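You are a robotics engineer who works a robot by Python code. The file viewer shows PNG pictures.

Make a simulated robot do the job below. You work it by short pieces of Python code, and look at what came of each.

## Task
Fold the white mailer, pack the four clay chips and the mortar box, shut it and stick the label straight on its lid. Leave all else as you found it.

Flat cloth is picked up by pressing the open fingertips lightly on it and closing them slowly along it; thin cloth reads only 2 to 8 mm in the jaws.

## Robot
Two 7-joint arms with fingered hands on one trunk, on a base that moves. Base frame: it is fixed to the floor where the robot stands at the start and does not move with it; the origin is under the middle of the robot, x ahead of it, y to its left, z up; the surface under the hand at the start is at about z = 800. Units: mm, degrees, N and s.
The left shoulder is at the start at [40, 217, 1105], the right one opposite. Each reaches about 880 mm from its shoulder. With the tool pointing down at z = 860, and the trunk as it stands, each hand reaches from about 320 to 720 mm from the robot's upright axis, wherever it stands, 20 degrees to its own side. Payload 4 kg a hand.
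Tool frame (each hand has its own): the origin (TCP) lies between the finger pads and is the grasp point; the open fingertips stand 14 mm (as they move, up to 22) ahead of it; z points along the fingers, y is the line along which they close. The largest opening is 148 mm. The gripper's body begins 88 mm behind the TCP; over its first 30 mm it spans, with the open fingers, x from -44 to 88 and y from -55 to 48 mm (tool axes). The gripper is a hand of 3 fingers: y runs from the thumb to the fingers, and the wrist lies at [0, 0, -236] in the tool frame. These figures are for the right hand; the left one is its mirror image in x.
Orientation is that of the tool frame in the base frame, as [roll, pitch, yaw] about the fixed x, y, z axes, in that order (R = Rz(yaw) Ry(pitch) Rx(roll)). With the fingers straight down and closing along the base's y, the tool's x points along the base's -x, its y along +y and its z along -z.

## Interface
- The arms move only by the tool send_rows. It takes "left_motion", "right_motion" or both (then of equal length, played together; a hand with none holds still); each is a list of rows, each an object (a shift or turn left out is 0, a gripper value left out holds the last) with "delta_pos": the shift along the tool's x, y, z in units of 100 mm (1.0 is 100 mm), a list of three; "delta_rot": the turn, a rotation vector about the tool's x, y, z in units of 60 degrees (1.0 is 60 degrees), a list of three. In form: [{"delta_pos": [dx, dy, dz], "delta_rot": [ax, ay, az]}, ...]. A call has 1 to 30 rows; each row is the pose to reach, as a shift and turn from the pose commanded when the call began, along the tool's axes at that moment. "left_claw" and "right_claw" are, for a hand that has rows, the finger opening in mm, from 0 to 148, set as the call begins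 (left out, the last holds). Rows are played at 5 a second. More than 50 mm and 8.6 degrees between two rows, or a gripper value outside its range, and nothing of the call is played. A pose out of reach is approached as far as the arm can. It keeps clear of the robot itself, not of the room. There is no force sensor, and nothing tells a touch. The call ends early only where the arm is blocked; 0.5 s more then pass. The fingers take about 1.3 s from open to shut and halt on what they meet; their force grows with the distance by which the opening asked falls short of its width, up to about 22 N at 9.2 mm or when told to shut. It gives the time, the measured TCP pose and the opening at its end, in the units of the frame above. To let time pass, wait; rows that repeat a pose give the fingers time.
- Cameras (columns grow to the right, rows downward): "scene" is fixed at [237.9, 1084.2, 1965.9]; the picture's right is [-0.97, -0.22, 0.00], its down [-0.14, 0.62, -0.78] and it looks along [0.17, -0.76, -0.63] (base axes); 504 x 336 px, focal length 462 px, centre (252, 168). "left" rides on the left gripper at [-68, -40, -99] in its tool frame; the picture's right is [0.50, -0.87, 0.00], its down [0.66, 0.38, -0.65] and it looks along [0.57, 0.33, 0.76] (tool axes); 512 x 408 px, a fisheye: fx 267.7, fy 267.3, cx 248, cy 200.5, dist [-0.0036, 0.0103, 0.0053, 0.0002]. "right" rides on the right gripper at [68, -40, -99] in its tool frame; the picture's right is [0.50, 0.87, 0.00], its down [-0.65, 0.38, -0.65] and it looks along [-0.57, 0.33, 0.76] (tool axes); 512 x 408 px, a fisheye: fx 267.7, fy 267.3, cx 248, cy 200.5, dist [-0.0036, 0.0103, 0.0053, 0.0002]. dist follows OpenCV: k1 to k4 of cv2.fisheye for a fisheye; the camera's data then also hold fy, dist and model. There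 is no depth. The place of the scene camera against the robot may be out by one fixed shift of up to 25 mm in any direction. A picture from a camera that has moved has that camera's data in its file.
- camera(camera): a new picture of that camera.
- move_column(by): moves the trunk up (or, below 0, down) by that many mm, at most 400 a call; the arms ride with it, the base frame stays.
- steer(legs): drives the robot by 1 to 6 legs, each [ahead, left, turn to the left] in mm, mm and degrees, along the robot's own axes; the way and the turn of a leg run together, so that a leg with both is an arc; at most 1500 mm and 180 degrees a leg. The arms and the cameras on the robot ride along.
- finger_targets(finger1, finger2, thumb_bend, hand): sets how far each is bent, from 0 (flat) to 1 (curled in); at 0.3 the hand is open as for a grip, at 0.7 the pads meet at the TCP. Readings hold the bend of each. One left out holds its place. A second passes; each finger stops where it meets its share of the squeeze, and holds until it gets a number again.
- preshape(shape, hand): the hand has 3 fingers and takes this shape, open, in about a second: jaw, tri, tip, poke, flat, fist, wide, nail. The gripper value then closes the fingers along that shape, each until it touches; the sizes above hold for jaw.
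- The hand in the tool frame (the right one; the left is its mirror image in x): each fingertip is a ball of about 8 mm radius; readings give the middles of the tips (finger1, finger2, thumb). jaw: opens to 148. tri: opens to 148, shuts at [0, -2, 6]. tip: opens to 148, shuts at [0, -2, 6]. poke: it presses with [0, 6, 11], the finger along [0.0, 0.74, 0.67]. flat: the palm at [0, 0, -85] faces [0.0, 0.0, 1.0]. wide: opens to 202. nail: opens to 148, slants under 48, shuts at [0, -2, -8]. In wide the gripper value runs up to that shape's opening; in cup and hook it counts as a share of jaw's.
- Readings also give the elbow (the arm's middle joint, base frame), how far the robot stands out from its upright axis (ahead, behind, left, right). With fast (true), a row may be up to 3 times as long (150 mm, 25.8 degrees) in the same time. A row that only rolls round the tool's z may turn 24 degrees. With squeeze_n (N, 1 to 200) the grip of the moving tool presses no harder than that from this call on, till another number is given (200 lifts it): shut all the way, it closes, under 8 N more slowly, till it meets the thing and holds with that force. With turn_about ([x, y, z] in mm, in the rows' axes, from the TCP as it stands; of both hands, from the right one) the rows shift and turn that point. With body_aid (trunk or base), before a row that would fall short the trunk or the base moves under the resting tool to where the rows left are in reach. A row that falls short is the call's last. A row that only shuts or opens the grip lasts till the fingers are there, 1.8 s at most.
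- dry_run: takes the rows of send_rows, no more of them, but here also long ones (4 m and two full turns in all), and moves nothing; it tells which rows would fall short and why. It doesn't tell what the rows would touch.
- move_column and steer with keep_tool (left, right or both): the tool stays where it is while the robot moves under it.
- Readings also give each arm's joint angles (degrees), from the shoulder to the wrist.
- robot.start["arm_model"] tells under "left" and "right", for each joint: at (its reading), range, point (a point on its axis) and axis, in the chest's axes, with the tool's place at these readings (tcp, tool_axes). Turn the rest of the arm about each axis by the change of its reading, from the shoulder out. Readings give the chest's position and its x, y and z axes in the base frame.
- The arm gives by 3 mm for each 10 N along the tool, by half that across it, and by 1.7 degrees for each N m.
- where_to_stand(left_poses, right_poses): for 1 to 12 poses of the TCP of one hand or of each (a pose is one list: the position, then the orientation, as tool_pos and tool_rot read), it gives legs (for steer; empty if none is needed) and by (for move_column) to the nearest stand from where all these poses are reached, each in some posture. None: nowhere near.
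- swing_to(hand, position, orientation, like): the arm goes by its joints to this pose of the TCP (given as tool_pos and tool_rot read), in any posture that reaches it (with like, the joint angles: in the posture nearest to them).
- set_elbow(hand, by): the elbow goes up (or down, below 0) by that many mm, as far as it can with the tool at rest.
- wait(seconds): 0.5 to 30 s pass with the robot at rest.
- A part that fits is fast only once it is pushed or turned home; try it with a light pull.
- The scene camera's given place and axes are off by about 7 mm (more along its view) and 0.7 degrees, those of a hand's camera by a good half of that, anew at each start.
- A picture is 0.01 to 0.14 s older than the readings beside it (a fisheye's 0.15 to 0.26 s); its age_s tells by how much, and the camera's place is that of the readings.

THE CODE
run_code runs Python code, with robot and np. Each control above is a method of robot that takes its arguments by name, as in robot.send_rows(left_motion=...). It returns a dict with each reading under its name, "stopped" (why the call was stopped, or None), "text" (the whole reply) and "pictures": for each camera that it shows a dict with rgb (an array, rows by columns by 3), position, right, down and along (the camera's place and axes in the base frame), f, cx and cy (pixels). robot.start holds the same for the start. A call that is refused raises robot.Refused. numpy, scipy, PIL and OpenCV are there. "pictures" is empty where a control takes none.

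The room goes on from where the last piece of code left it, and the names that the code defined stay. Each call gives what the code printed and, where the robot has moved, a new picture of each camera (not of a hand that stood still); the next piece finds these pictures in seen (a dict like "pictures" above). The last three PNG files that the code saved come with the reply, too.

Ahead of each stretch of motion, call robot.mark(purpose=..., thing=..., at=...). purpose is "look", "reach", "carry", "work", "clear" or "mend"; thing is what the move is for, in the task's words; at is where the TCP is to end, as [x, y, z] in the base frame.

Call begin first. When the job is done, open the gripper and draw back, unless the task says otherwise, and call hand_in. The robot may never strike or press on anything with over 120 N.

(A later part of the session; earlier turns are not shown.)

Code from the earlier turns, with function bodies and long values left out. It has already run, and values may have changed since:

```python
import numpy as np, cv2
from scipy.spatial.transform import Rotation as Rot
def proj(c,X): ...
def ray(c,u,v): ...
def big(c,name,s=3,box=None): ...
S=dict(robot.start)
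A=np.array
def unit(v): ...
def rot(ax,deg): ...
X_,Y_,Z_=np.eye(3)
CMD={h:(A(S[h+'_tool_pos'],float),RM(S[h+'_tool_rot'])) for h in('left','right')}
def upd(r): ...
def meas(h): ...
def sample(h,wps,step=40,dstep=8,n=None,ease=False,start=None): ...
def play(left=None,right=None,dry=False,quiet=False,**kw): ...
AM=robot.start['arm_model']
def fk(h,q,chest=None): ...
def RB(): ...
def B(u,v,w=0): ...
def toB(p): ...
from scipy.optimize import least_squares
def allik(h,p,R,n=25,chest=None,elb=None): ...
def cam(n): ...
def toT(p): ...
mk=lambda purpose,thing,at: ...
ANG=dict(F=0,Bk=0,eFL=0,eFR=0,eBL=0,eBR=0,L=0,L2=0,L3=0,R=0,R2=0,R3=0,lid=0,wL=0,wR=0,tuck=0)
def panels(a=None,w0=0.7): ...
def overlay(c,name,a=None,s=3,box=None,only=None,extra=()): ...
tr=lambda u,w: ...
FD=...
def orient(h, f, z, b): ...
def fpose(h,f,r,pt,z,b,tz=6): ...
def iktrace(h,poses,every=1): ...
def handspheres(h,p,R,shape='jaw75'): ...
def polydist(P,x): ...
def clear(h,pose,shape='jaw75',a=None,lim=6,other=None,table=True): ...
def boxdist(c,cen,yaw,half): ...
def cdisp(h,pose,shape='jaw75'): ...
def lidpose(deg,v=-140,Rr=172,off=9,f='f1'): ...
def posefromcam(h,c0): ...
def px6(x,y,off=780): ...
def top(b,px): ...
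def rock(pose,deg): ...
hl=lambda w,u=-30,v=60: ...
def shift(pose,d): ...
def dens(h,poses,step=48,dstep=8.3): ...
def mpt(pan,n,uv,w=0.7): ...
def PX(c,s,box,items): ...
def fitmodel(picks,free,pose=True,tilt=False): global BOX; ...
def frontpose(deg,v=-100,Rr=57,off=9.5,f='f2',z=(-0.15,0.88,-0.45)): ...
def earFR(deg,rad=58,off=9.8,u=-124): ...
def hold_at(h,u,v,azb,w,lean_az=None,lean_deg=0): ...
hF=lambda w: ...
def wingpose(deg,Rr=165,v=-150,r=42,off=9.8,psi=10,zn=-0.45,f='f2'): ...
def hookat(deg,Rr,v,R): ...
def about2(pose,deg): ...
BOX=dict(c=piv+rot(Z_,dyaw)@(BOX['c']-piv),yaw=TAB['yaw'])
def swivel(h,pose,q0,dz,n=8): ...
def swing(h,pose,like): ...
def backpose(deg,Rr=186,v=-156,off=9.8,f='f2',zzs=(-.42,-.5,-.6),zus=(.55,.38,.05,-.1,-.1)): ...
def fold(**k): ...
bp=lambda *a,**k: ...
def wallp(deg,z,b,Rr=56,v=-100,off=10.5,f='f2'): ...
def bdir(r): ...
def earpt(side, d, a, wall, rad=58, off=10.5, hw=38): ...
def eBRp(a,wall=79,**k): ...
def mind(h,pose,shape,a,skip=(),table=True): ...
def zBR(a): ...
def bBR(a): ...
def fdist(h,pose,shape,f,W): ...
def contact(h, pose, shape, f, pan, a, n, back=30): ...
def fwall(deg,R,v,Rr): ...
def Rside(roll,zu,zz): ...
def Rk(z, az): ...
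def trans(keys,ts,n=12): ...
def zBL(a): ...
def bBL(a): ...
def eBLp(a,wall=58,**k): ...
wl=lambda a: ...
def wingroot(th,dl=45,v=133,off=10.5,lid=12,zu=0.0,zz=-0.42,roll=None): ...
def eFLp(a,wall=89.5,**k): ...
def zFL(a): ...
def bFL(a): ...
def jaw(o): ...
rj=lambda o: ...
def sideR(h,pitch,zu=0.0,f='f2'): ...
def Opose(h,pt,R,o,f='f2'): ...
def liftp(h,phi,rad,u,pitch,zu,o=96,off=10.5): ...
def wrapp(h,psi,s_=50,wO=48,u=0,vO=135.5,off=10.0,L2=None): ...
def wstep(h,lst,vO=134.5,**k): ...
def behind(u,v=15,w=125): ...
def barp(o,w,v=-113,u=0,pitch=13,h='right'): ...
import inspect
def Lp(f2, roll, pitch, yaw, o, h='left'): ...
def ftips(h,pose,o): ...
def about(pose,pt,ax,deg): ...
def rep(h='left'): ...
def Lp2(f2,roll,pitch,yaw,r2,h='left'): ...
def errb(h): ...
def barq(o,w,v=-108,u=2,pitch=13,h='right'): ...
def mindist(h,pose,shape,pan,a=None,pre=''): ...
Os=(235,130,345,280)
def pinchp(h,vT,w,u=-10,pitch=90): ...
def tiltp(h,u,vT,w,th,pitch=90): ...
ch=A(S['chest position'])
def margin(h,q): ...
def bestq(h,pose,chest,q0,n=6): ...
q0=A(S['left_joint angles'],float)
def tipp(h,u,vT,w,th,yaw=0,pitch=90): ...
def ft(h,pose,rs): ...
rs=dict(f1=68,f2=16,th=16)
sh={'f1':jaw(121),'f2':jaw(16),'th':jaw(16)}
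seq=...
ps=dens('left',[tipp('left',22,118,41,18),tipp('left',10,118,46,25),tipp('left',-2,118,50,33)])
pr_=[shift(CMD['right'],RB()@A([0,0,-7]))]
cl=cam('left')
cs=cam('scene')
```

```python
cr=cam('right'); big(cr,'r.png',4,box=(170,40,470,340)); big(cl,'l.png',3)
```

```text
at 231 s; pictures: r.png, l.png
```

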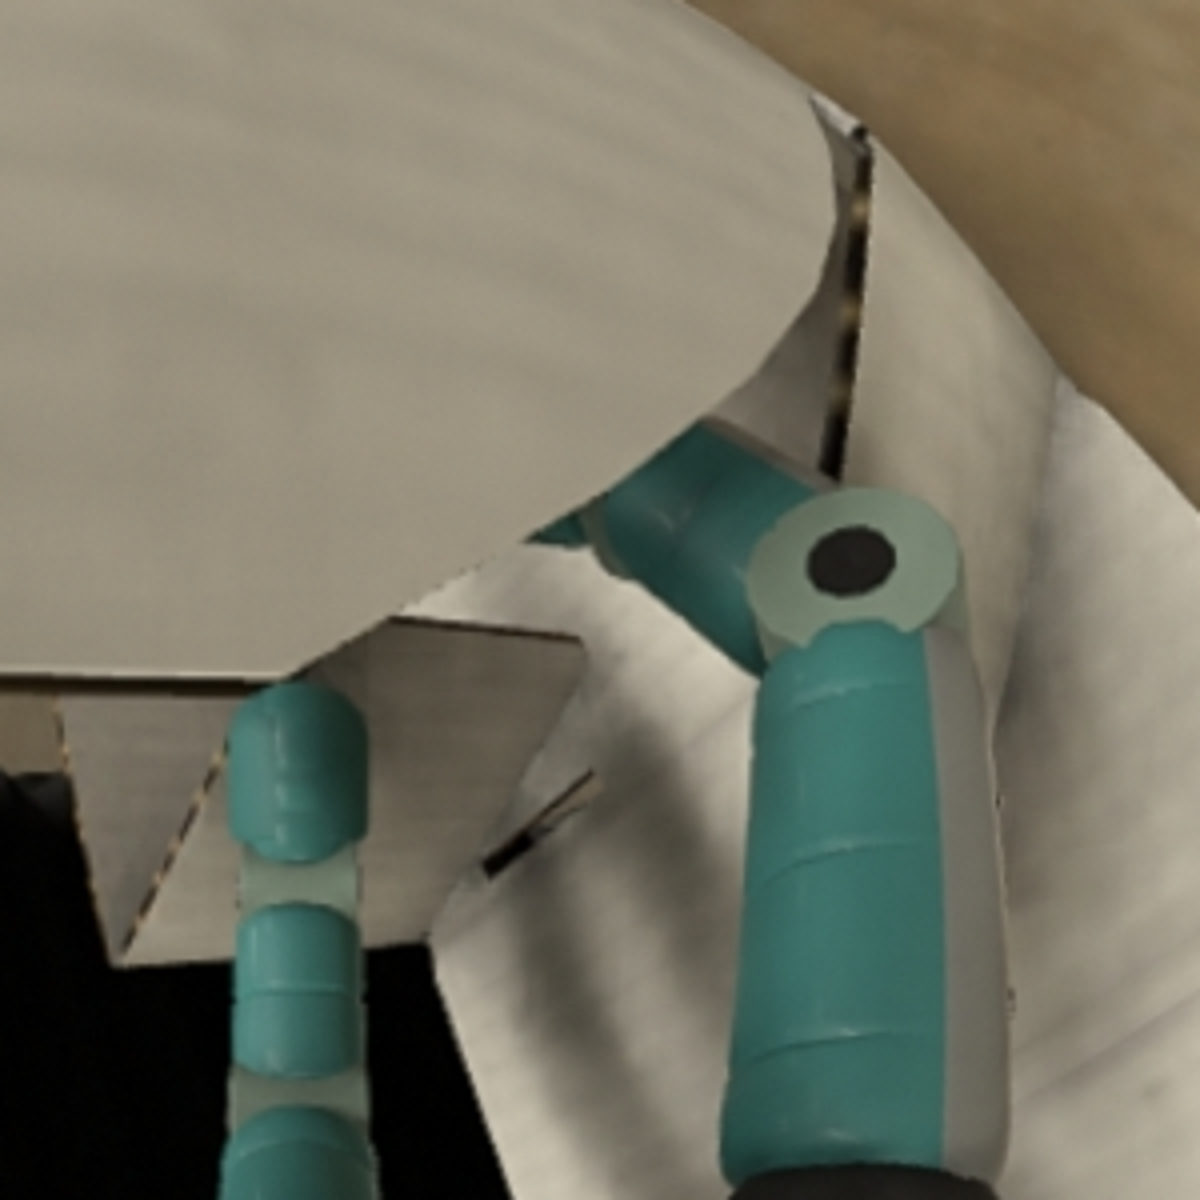

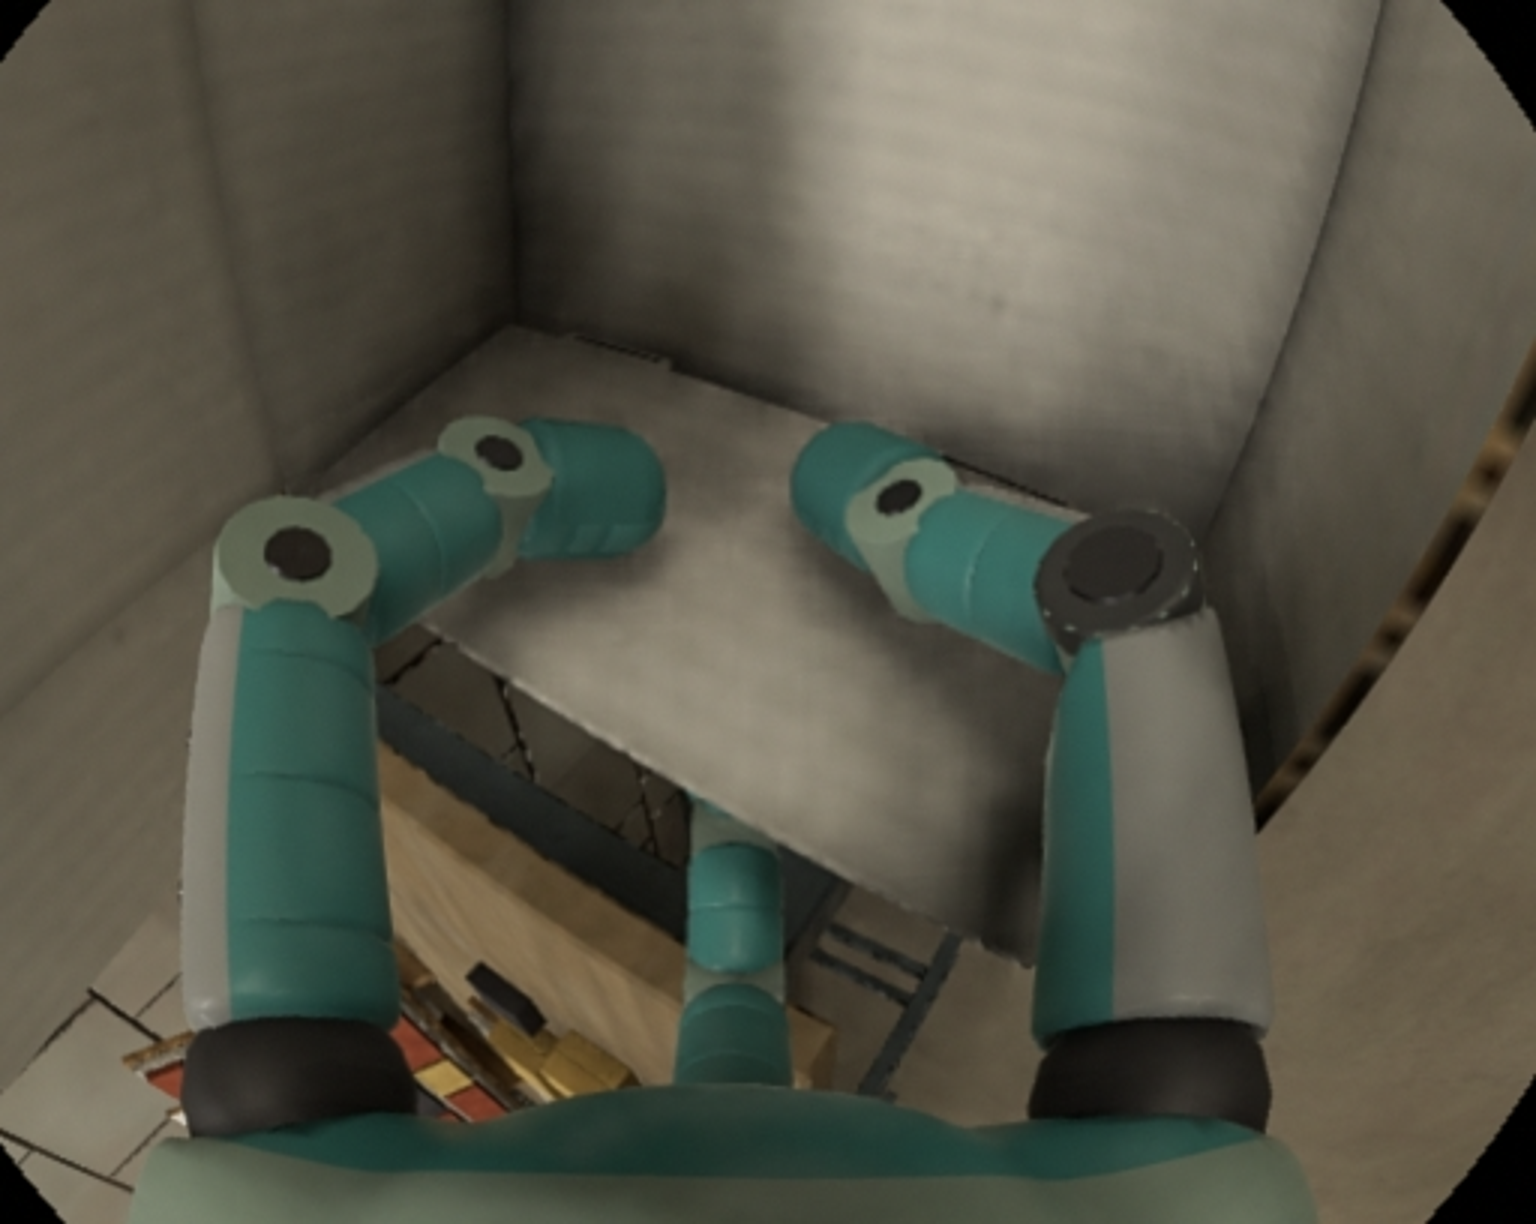

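```python
def BW(P):
    P=A(P,float)
    if BOX.get('roll'):
        o=A([0,-125.,-1.]); P=(P-o)@rot(X_,BOX['roll']).T+o
    if BOX.get('tilt'):
        o=A([BOX.get('ful',-15),0,-1.]); P=(P-o)@rot(-Y_,BOX['tilt']).T+o
    return P@RB().T+BOX['c']
def LX(c,s,box,items):
    return [(c,n,(a,b),A(box[:2])+A(px,float)/s-0.5) for n,a,b,pxs in items for px in pxs]
def fit2(picks,lines,free,bfree=('x','y','yaw')):
    global BOX
    b0=dict(BOX); a0=dict(ANG); nb=len(bfree)
    def setx(x):
        global BOX
        BOX=dict(b0); BOX['c']=b0['c'].copy()
        for k,v in zip(bfree,x):
            if k=='x': BOX['c'][0]+=v
            elif k=='y': BOX['c'][1]+=v
            else: BOX[k]=(b0.get(k) or 0)+v
        for i,k in enumerate(free): ANG[k]=a0[k]+x[nb+i]
    def f(x):
        setx(x); pan=panels(); r=[]
        for c,n,uv,px in picks: r+=list(proj(c,BW(mpt(pan,n,uv)))-px)
        for c,n,(a,b),px in lines:
            d=ray(c,px); d=d[1] if isinstance(d,tuple) else d
            o=A(c['position']); pa,pb=BW(mpt(pan,n,a))-o,BW(mpt(pan,n,b))-o
            r.append(c['f']*(unit(np.cross(pa,pb))@unit(d)))
        return np.r_[r,x*0.01]
    s=least_squares(f,np.zeros(nb+len(free))+1e-3,loss='soft_l1',f_scale=1.5); setx(s.x)
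    print('c',BOX['c'][:2],'T',toT(BOX['c'])[:2],{k:round(float(BOX[k]),1) for k in bfree if k not in'xy'},{k:round(float(ANG[k]),1) for k in free})
    print('res',np.linalg.norm(s.fun[:2*len(picks)].reshape(-1,2),axis=1),s.fun[2*len(picks):2*len(picks)+len(lines)])
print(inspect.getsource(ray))
pk=PX(cl,3,(0,0),[('L3',(75.3,275.5),(512,325))])+PX(cr,4,(170,40),[('base',(82,-124),(1060,372)),('base',(-82,-124),(430,940)),('F',(-154,-122.5),(113,965)),('Bk',(154.5,-122.5),(862,133)),('eFR',(-84,-199.5),(583,640)),('eFR',(-136,-199.5),(393,620))])+PX(cs,8,Os,[('base',(82,125),(140,1013)),('base',(-82,125),(520,1135)),('L',(82,197.5),(135,885))])
ln=LX(cl,3,(0,0),[('base',(82,0),(82,100),[(516,280),(510,30)]),('base',(-82,0),(-82,100),[(1225,510),(1300,300),(1380,10)]),('F',(-154,20),(-154,100),[(1265,815),(1400,625),(1530,380)]),('Bk',(154.5,0),(154.5,100),[(270,470),(225,220),(185,0)]),('L3',(-70,204.3),(70,204.3),[(430,630),(700,795),(1020,962)]),('L3',(-70,275.5),(70,275.5),[(700,378),(810,418)])])
ANG['eFR']=110
fit2(pk,ln,['F','Bk','L','L2','L3','eFR'],('x','y','yaw','roll','tilt'))
overlay(cl,'l.png',s=2); overlay(cr,'r.png',s=2); rep(); rep('right')
```

```text
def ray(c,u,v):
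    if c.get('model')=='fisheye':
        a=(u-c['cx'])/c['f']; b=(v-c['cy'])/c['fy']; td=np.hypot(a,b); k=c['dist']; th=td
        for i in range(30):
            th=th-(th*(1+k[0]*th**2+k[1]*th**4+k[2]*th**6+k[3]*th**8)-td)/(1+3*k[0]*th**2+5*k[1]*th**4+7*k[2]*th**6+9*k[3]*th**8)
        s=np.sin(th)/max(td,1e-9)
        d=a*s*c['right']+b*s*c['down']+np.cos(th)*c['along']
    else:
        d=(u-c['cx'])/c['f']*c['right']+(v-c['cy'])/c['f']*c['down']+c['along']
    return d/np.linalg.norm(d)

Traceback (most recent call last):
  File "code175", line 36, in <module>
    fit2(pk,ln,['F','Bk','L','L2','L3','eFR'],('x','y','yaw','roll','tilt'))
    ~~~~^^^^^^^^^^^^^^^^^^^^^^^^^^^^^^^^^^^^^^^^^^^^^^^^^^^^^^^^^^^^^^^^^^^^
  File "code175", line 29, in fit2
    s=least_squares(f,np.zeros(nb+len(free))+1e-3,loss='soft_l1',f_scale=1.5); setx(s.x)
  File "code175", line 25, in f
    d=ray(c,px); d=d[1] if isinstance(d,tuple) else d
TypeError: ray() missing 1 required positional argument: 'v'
at 231 s; pictures: none, as the robot has not moved
```

```python
def fit2(picks,lines,free,bfree=('x','y','yaw')):
    global BOX
    b0=dict(BOX); a0=dict(ANG); nb=len(bfree); rays=[ray(c,*px) for c,n,_,px in lines]
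    def setx(x):
        global BOX
        BOX=dict(b0); BOX['c']=b0['c'].copy()
        for k,v in zip(bfree,x):
            if k=='x': BOX['c'][0]+=v
            elif k=='y': BOX['c'][1]+=v
            else: BOX[k]=(b0.get(k) or 0)+v
        for i,k in enumerate(free): ANG[k]=a0[k]+x[nb+i]
    def f(x):
        setx(x); pan=panels(); r=[]
        for c,n,uv,px in picks: r+=list(proj(c,BW(mpt(pan,n,uv)))-px)
        for (c,n,(a,b),px),d in zip(lines,rays):
            o=A(c['position']); pa,pb=BW(mpt(pan,n,a))-o,BW(mpt(pan,n,b))-o
            r.append(c['f']*(unit(np.cross(pa,pb))@d))
        return np.r_[r,x*0.01]
    s=least_squares(f,np.zeros(nb+len(free)),loss='soft_l1',f_scale=1.5); setx(s.x)
    print('c',BOX['c'][:2],'T',toT(BOX['c'])[:2],{k:round(float(BOX[k]),1) for k in bfree if k not in('x','y')},{k:round(float(ANG[k]),1) for k in free})
    print('res',np.linalg.norm(s.fun[:2*len(picks)].reshape(-1,2),axis=1),s.fun[2*len(picks):2*len(picks)+len(lines)])
fit2(pk,ln,['F','Bk','L','L2','L3','eFR'],('x','y','yaw','roll','tilt'))
overlay(cl,'l.png',s=2); overlay(cr,'r.png',s=2); rep(); rep('right')
```

```text
c [345.   21.5] T [-251.2   26.2] {'yaw': -9.8, 'roll': 2.2, 'tilt': -0.8} {'F': 82.9, 'Bk': 91.4, 'L': 90.6, 'L2': 67.3, 'L3': 95.7, 'eFR': 103.6}
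res [0.2 1.  0.5 1.2 0.2 3.8 8.7 0.7 1.6 1.1] [-0.6 -2.5  0.2  1.1  0.1  0.  -0.2  0.   2.4 -2.4 -0.  -1.2 -0.2  1.1  0.7 -0.7]
left tips [[4.3, 95.1, 65.6], [-12.4, 145.5, 54.8], [-21.3, 98.0, 39.7]] err box [-0.6  0.5  0.6] [-0.2 -0.3  0.1] open 20.6 [0.65, 0.55, 0.64]
right tips [[23.1, -119.9, 77.6], [-26.2, -120.8, 71.6], [-2.5, -106.5, 115.0]] err box [0.5 1.8 6.1] [-0.4 -1.6 -0.5] open 42.1 [0.6, 0.58, 0.59]
at 231 s; pictures: l.png, r.png
```

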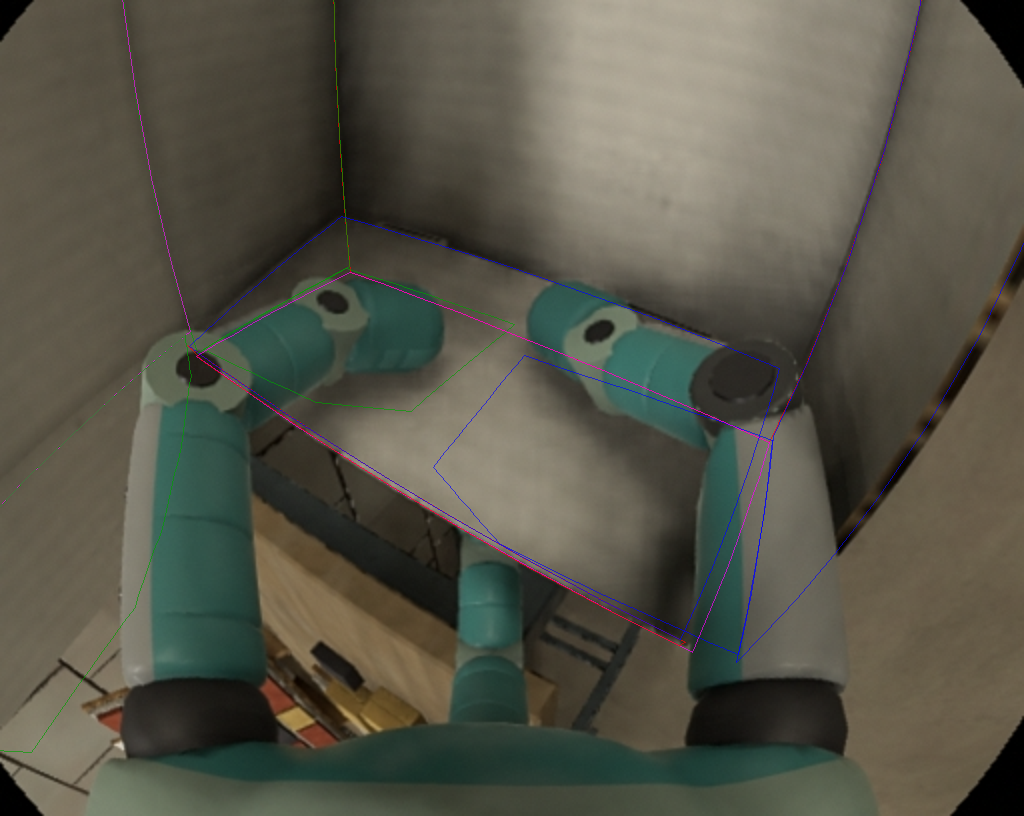

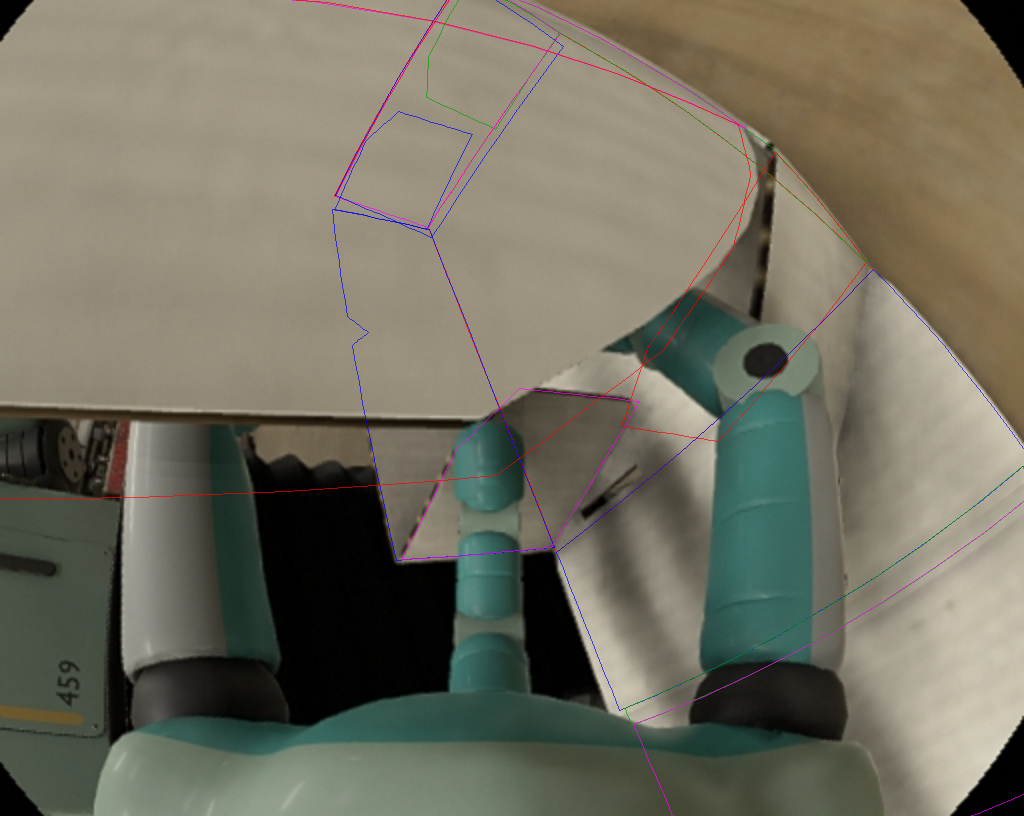

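```python
upd(robot.finger_targets(finger1=0.35,finger2=0.70,thumb_bend=0.68,hand='left')); rep()
Bfit=dict(BOX); BOX.update(roll=0,tilt=0); BOX['c']=A([343.5,13.5,800.]); BOX['yaw']=-8.8
pl=shift(CMD['left'],[0,0,-9]); pr_=shift(CMD['right'],RB()@A([0,0,24]))
play(sample('left',[pl],n=3),sample('right',[pr_],n=3),quiet=True); rep(); rep('right')
cl=cam('left'); cr=cam('right'); ANG.update(F=83,Bk=83,L=90,L2=65,L3=113,eFR=92,eBR=86); overlay(cl,'l.png',s=3); overlay(cr,'r.png',s=4,box=(170,40,470,340))
```

```text
left tips [[43.7, 76.8, 83.7], [-6.5, 131.2, 47.3], [-18.9, 101.8, 46.2]] err box [-0.6  1.8  1. ] [-0.1 -0.3  0.1] open 62.1 [0.37, 0.62, 0.64]
left tips [[46.8, 80.1, 75.1], [-1.0, 134.5, 39.2], [-13.6, 109.7, 35.9]] err box [-1.   0.2  0.4] [-0.  -0.2  0.3] open 64.5 [0.35, 0.62, 0.67]
right tips [[23.0, -112.0, 85.7], [-27.9, -109.9, 92.3], [-2.6, -96.2, 135.1]] err box [1.1 4.1 2.1] [-0.1  0.1 -0.3] open 44.0 [0.56, 0.58, 0.59]
at 234 s; pictures: scene, right, left, l.png, r.png
```

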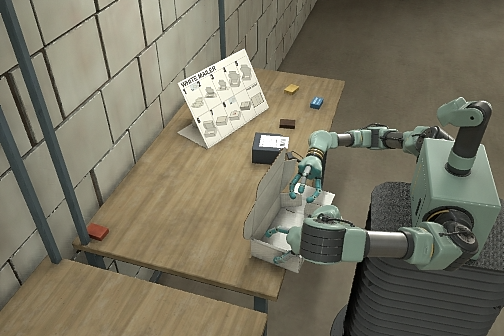

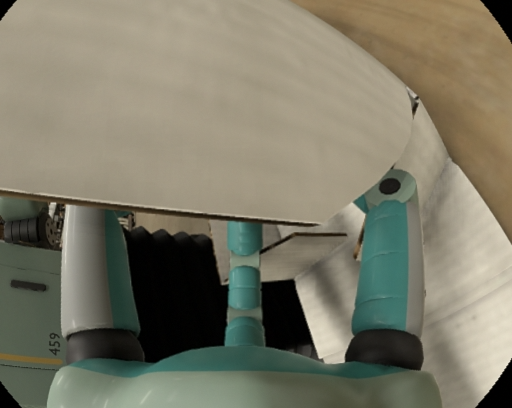

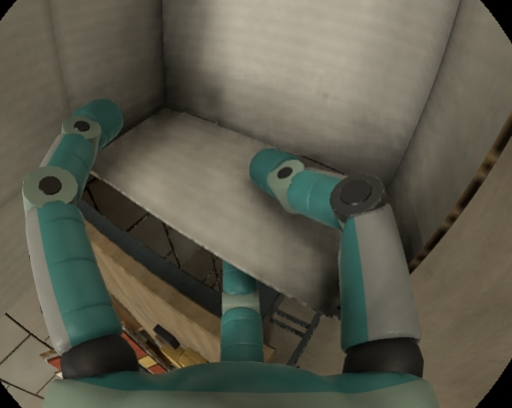

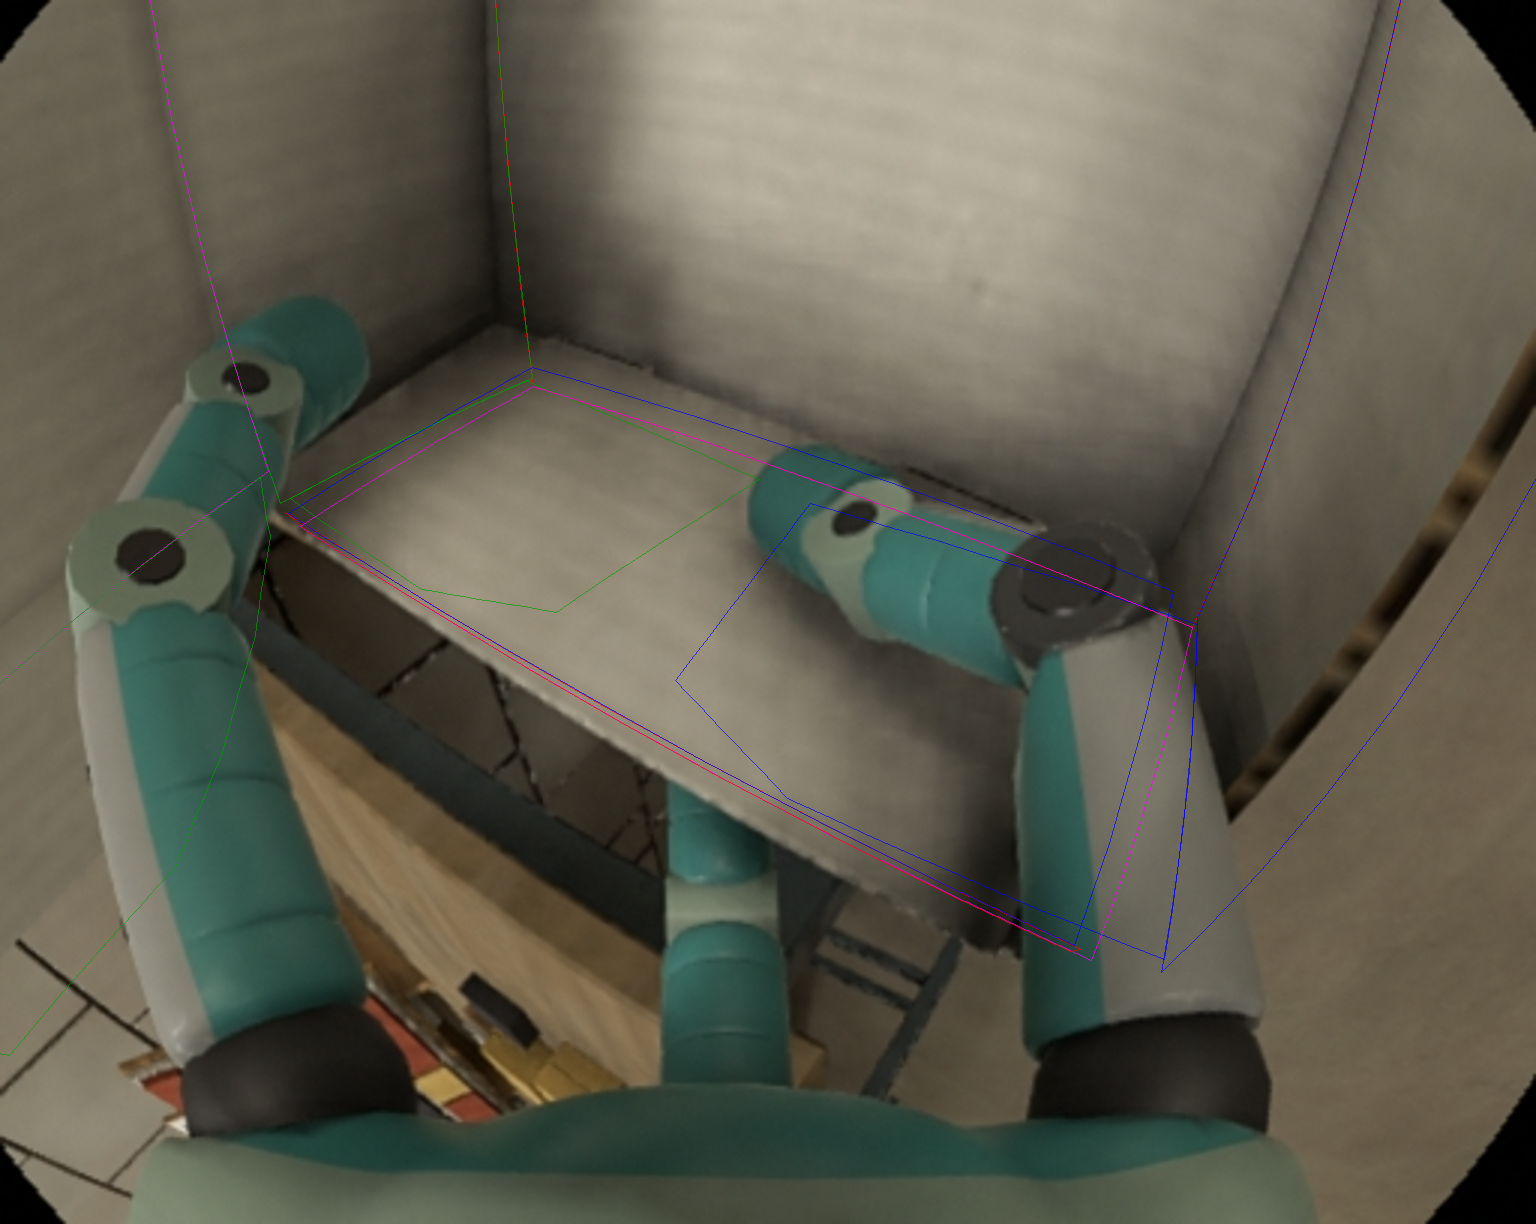

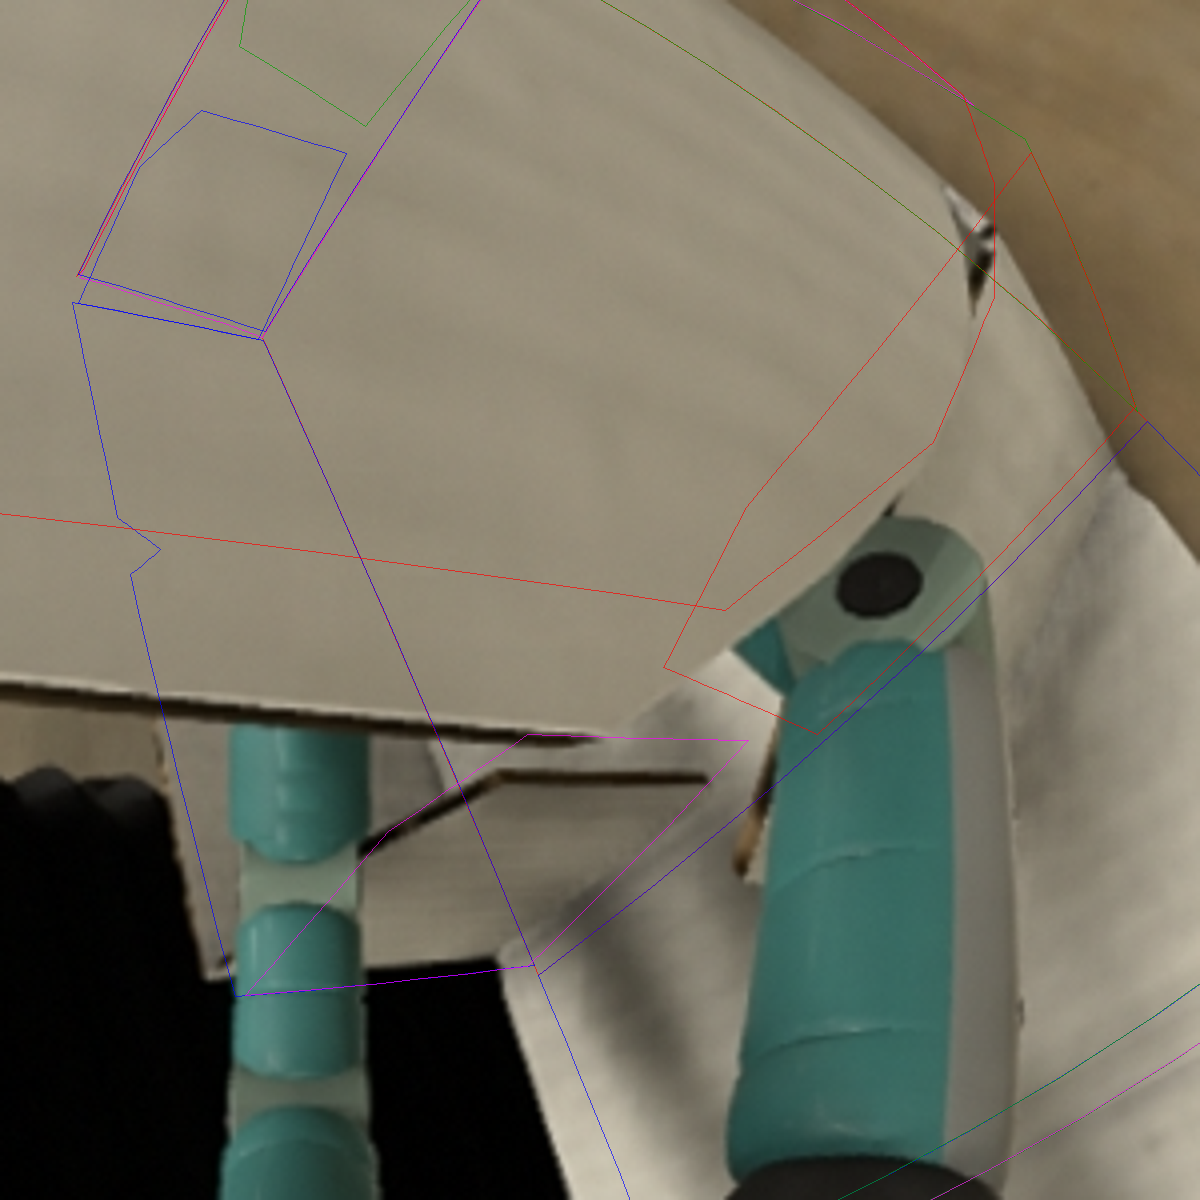

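```python
pk=PX(cl,3,(0,0),[('L3',(75.3,275.5),(497,322))])+PX(cr,4,(170,40),[('base',(82,-124),(1122,475)),('base',(-82,-124),(497,957)),('F',(-154,-122.5),(207,980)),('Bk',(154.5,-122.5),(990,230)),('eFR',(-84,-199.5),(710,780)),('eFR',(-136,-199.5),(497,775)),('eBR',(136,-199.5),(742,870)),('wR',(222,-180),(605,740))])
ln=LX(cl,3,(0,0),[('base',(82,0),(82,100),[(498,280),(488,30)]),('base',(-82,0),(-82,100),[(1185,530),(1280,300),(1380,10)]),('F',(-154,20),(-154,100),[(1235,810),(1400,590),(1530,370)]),('Bk',(154.5,0),(154.5,100),[(200,300),(172,150),(152,0)]),('L3',(-70,204.3),(70,204.3),[(330,550),(700,792),(1000,950)]),('L3',(-70,275.5),(70,275.5),[(700,388),(790,425)])])
ANG.update(Bk=88,eBR=70)
fit2(pk,ln,['F','Bk','L','L2','L3','eFR','eBR','lid'],('x','y','yaw','roll','tilt'))
cs=cam('scene'); overlay(cs,'s.png',s=8,box=Os); overlay(cr,'r.png',s=2); rep(); rep('right'); print(clear('right',meas('right'),jaw(46),lim=8))
```

```text
c [344.6  14.4] T [-251.    19.1] {'yaw': -13.1, 'roll': 0.1, 'tilt': 0.1} {'F': 83.0, 'Bk': 84.5, 'L': 88.7, 'L2': 65.7, 'L3': 106.4, 'eFR': 89.4, 'eBR': 64.5, 'lid': 4.9}
res [1.1 1.3 1.5 0.7 2.5 2.8 0.4 0.5 0.9] [-0.6 -1.  -0.1  2.   1.1 -2.   0.2  1.2  1.  -0.6 -1.7 -1.6 -0.6  2.4  0.7  0.1]
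left tips [[39.7, 82.2, 75.1], [-12.0, 132.9, 39.2], [-22.7, 107.2, 35.9]] err box [-1.   0.2  0.4] [-0.  -0.2  0.3] open 64.5 [0.35, 0.62, 0.67]
right tips [[30.6, -111.1, 85.7], [-20.3, -112.8, 92.3], [3.8, -97.2, 135.1]] err box [0.8 4.2 2.1] [-0.1  0.1 -0.3] open 44.0 [0.56, 0.58, 0.59]
f11/wR:4 f10/wR:7
at 234 s; pictures: s.png, r.png
```

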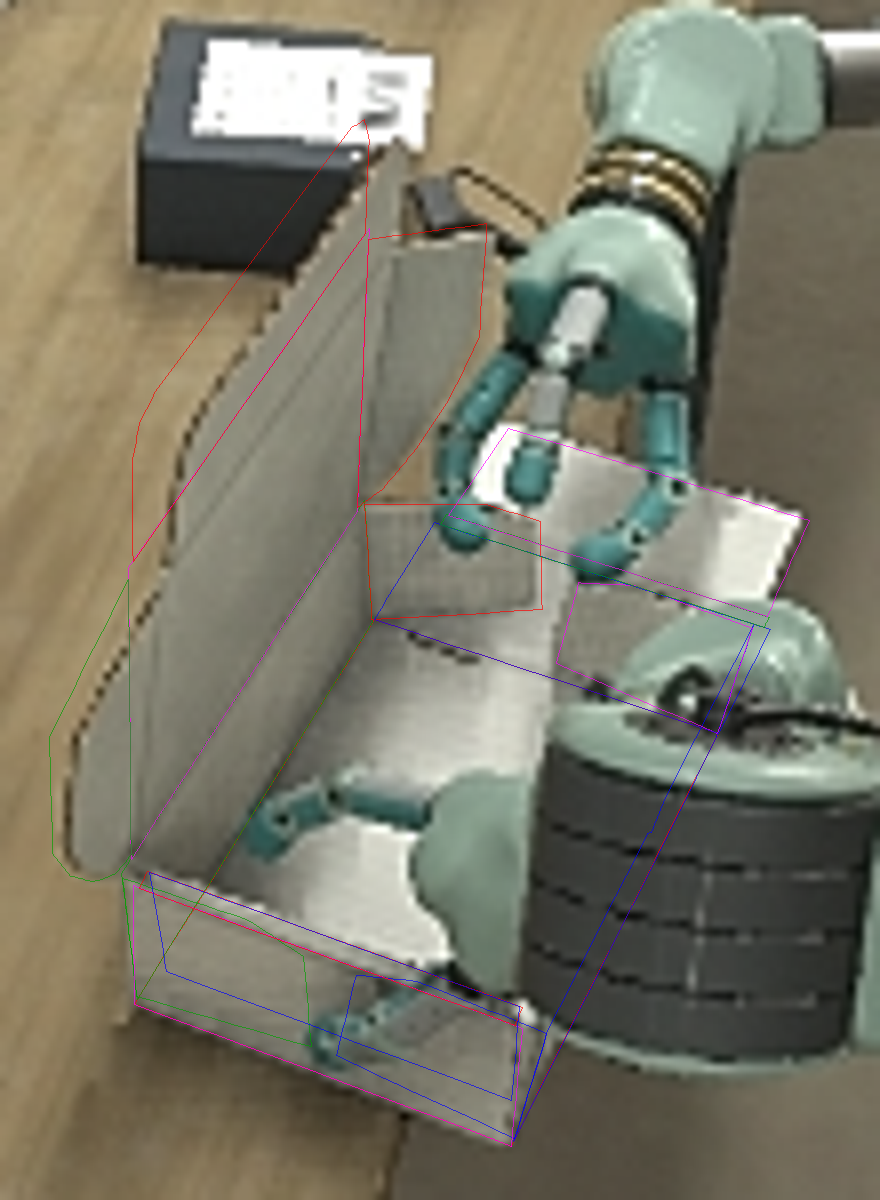

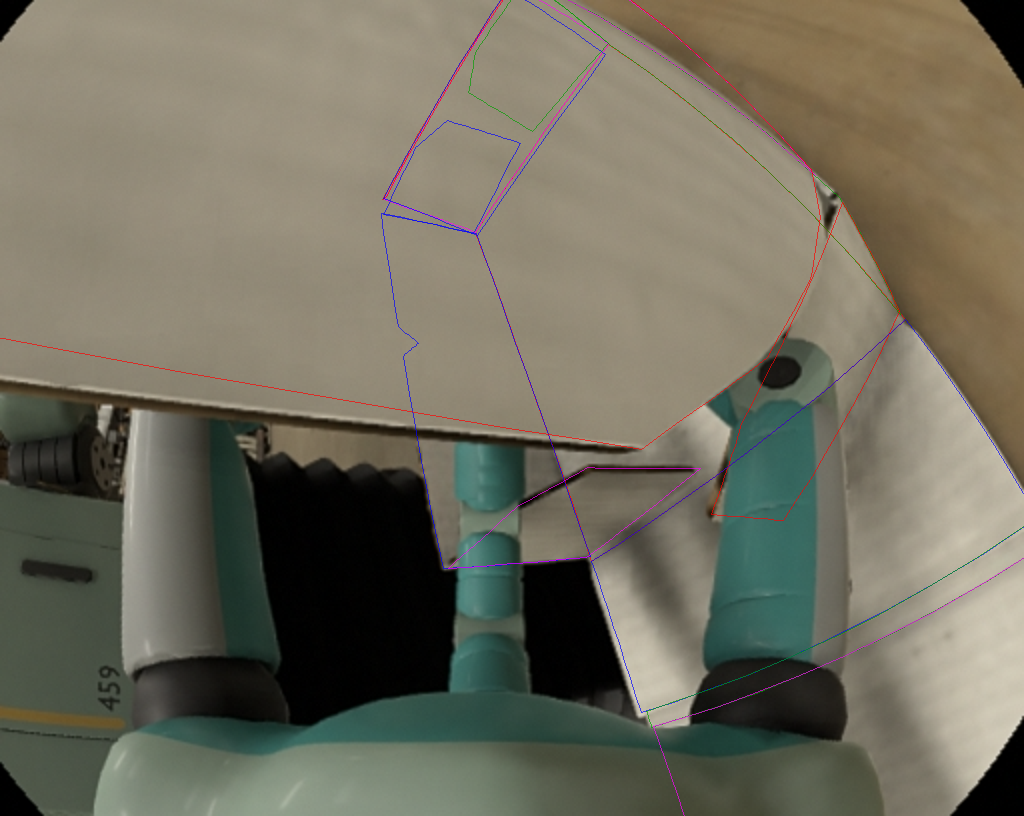

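```python
BOX.update(roll=0,tilt=0); ANG['lid']=9
for w in (88,82,76): 
    p=barq(66,w,u=0,v=-106,pitch=18); print(w,mindist('right',p,jaw(66),'eBR'),mindist('right',p,jaw(66),'eFR'),clear('right',p,jaw(66),lim=4))
mk('work','white mailer: press the right ears down',barq(54,71,u=0,v=-109,pitch=18)[0])
qs=[barq(66,86,u=-1,v=-108,pitch=18),barq(66,79,u=-1,v=-108,pitch=18),barq(66,74,u=-1,v=-108.5,pitch=18)]
play(right=dens('right',qs),right_claw=66,quiet=True); rep('right')
play(right=sample('right',[barq(56,72,u=0,v=-110,pitch=18.5)],n=2),right_claw=56,quiet=True); rep('right'); rep()
cl=cam('left'); cr=cam('right'); ANG.update(F=87,Bk=88); overlay(cl,'l.png',s=2); overlay(cr,'r.png',s=4,box=(170,40,470,340))
```

```text
88 (np.float64(9.339435195312726), 'f11') (np.float64(7.169584660315875), 'f22') 
82 (np.float64(3.341206603851019), 'f11') (np.float64(1.3073685441624545), 'f22') f22/eFR:1 f11/eBR:3
76 (np.float64(-2.654906214136082), 'f11') (np.float64(-4.28715560504962), 'f22') f22/eFR:-4 f11/eBR:-3 f21/eFR:1
right tips [[34.9, -106.6, 83.1], [-35.4, -106.2, 85.6], [-0.8, -88.0, 139.7]] err box [0.7 1.6 6.7] [-0.2  0.  -0.2] open 63.1 [0.53, 0.54, 0.53]
right tips [[33.8, -108.9, 81.5], [-25.4, -108.2, 83.5], [2.3, -91.5, 130.6]] err box [2.7 0.7 7.5] [-0.3 -0.4 -0.5] open 51.8 [0.55, 0.58, 0.55]
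left tips [[38.5, 83.7, 75.6], [-13.1, 134.4, 39.5], [-25.1, 107.9, 35.1]] err box [-2.1  1.7  0.7] [ 0.  -0.4  0.3] open 65.0 [0.35, 0.62, 0.67]
at 237 s; pictures: scene, right, l.png, r.png
```

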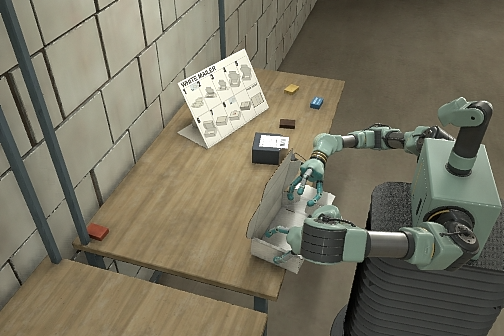

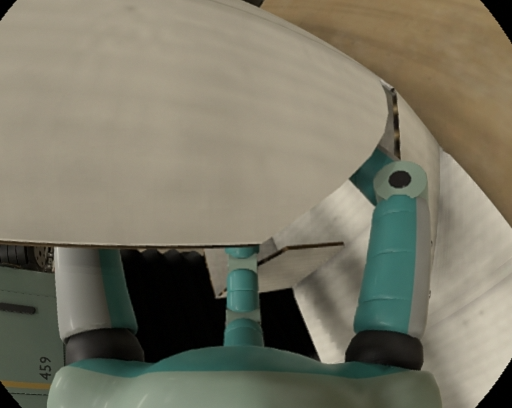

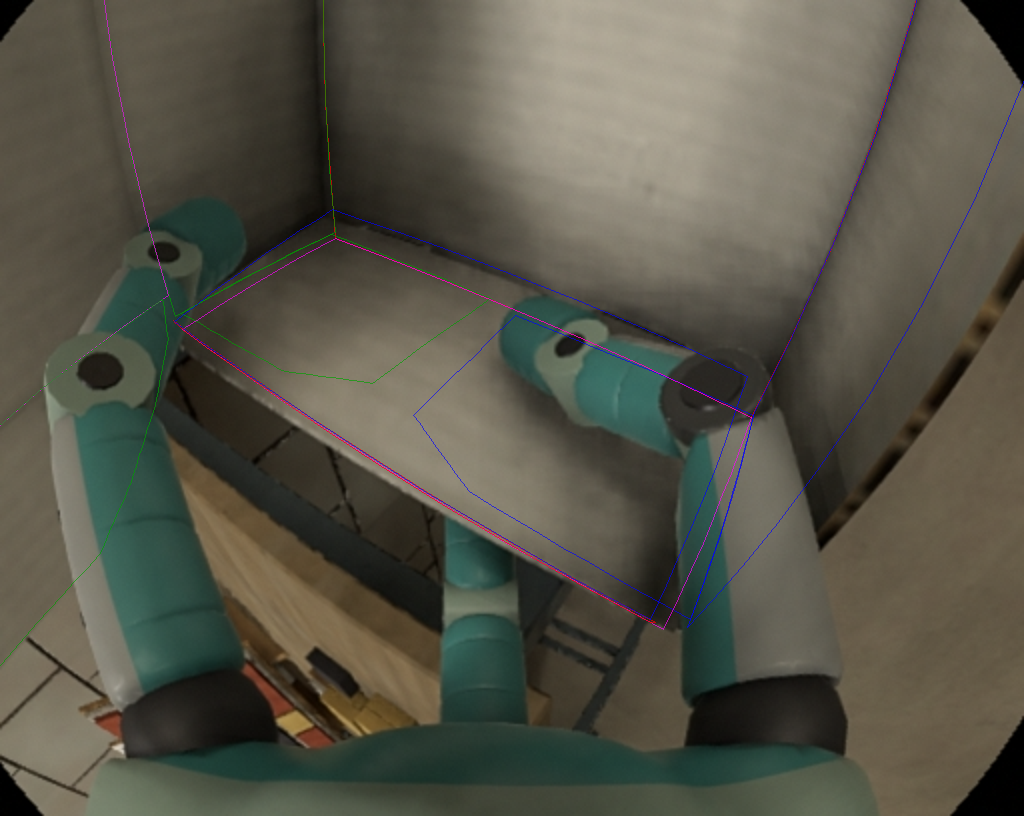

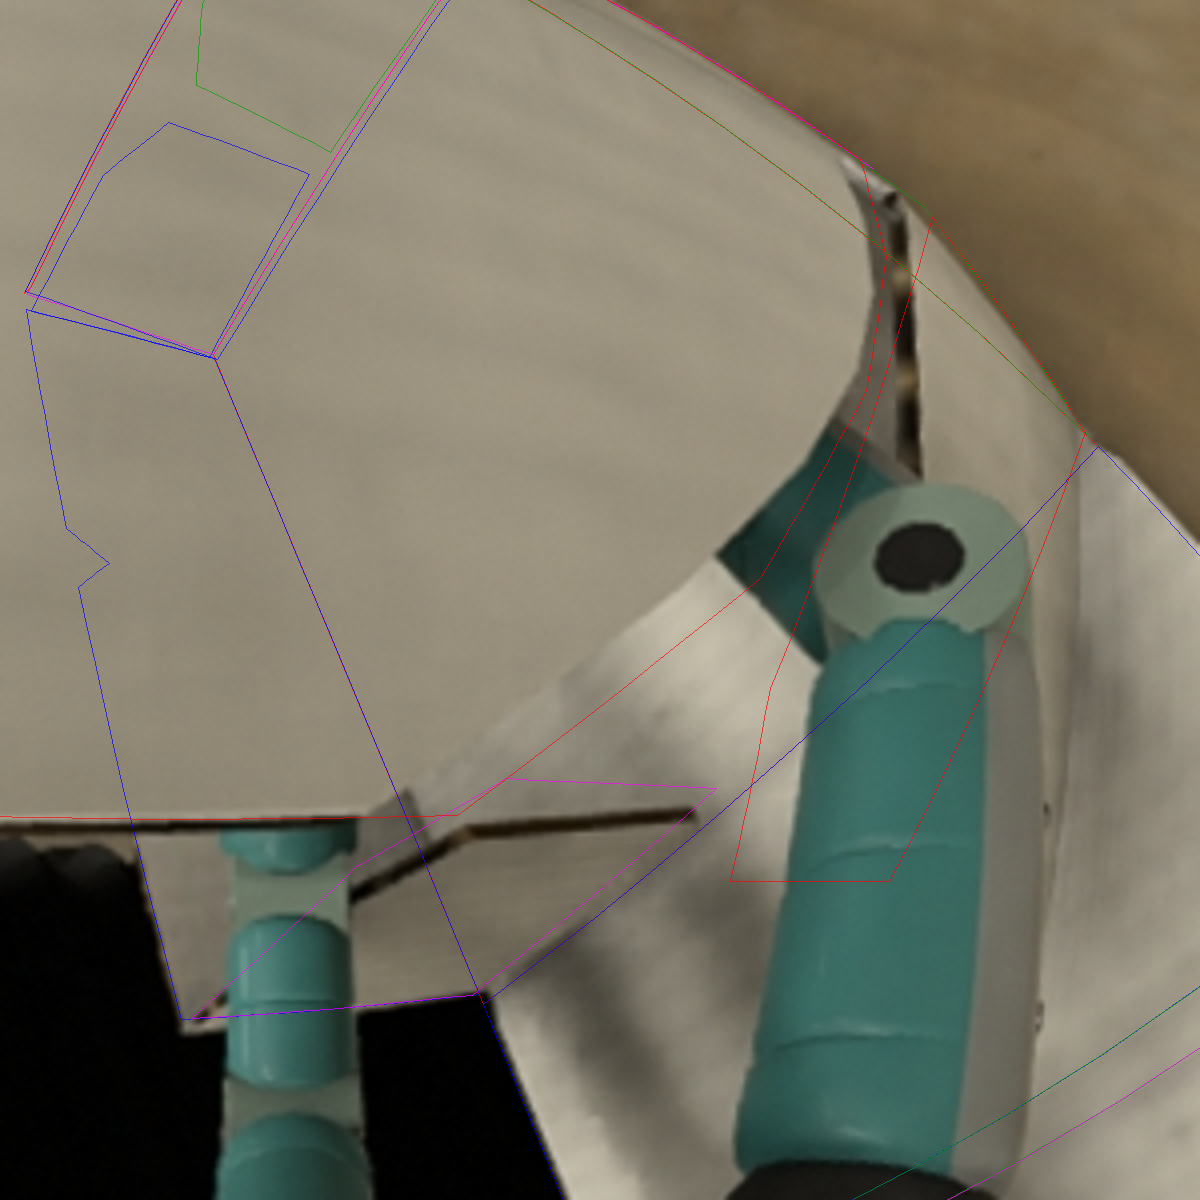

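```python
upd(robot.finger_targets(thumb_bend=0.57,hand='left')); rep()
play(right=sample('right',[barq(56,70,u=6,v=-108,pitch=18.5)],n=2),quiet=True); rep('right'); rep()
cl=cam('left'); cr=cam('right'); overlay(cl,'l.png',s=2); overlay(cr,'r.png',s=4,box=(170,40,470,340))
```

```text
left tips [[38.6, 83.6, 75.5], [-12.7, 136.8, 40.0], [-44.5, 92.3, 23.8]] err box [-1.9  1.6  0.7] [-0.  -0.3  0.2] open 84.1 [0.35, 0.61, 0.5]
right tips [[39.9, -108.6, 79.3], [-21.4, -108.1, 79.8], [8.3, -90.3, 130.4]] err box [ 2.9 -0.2  9.4] [-0.5 -0.6 -0.6] open 55.3 [0.55, 0.55, 0.55]
left tips [[39.1, 83.8, 75.6], [-12.0, 136.9, 38.6], [-44.1, 92.2, 24.0]] err box [-1.7  1.5  0.9] [ 0.  -0.3  0.5] open 84.8 [0.35, 0.61, 0.5]
at 239 s; pictures: scene, right, left, l.png, r.png
```

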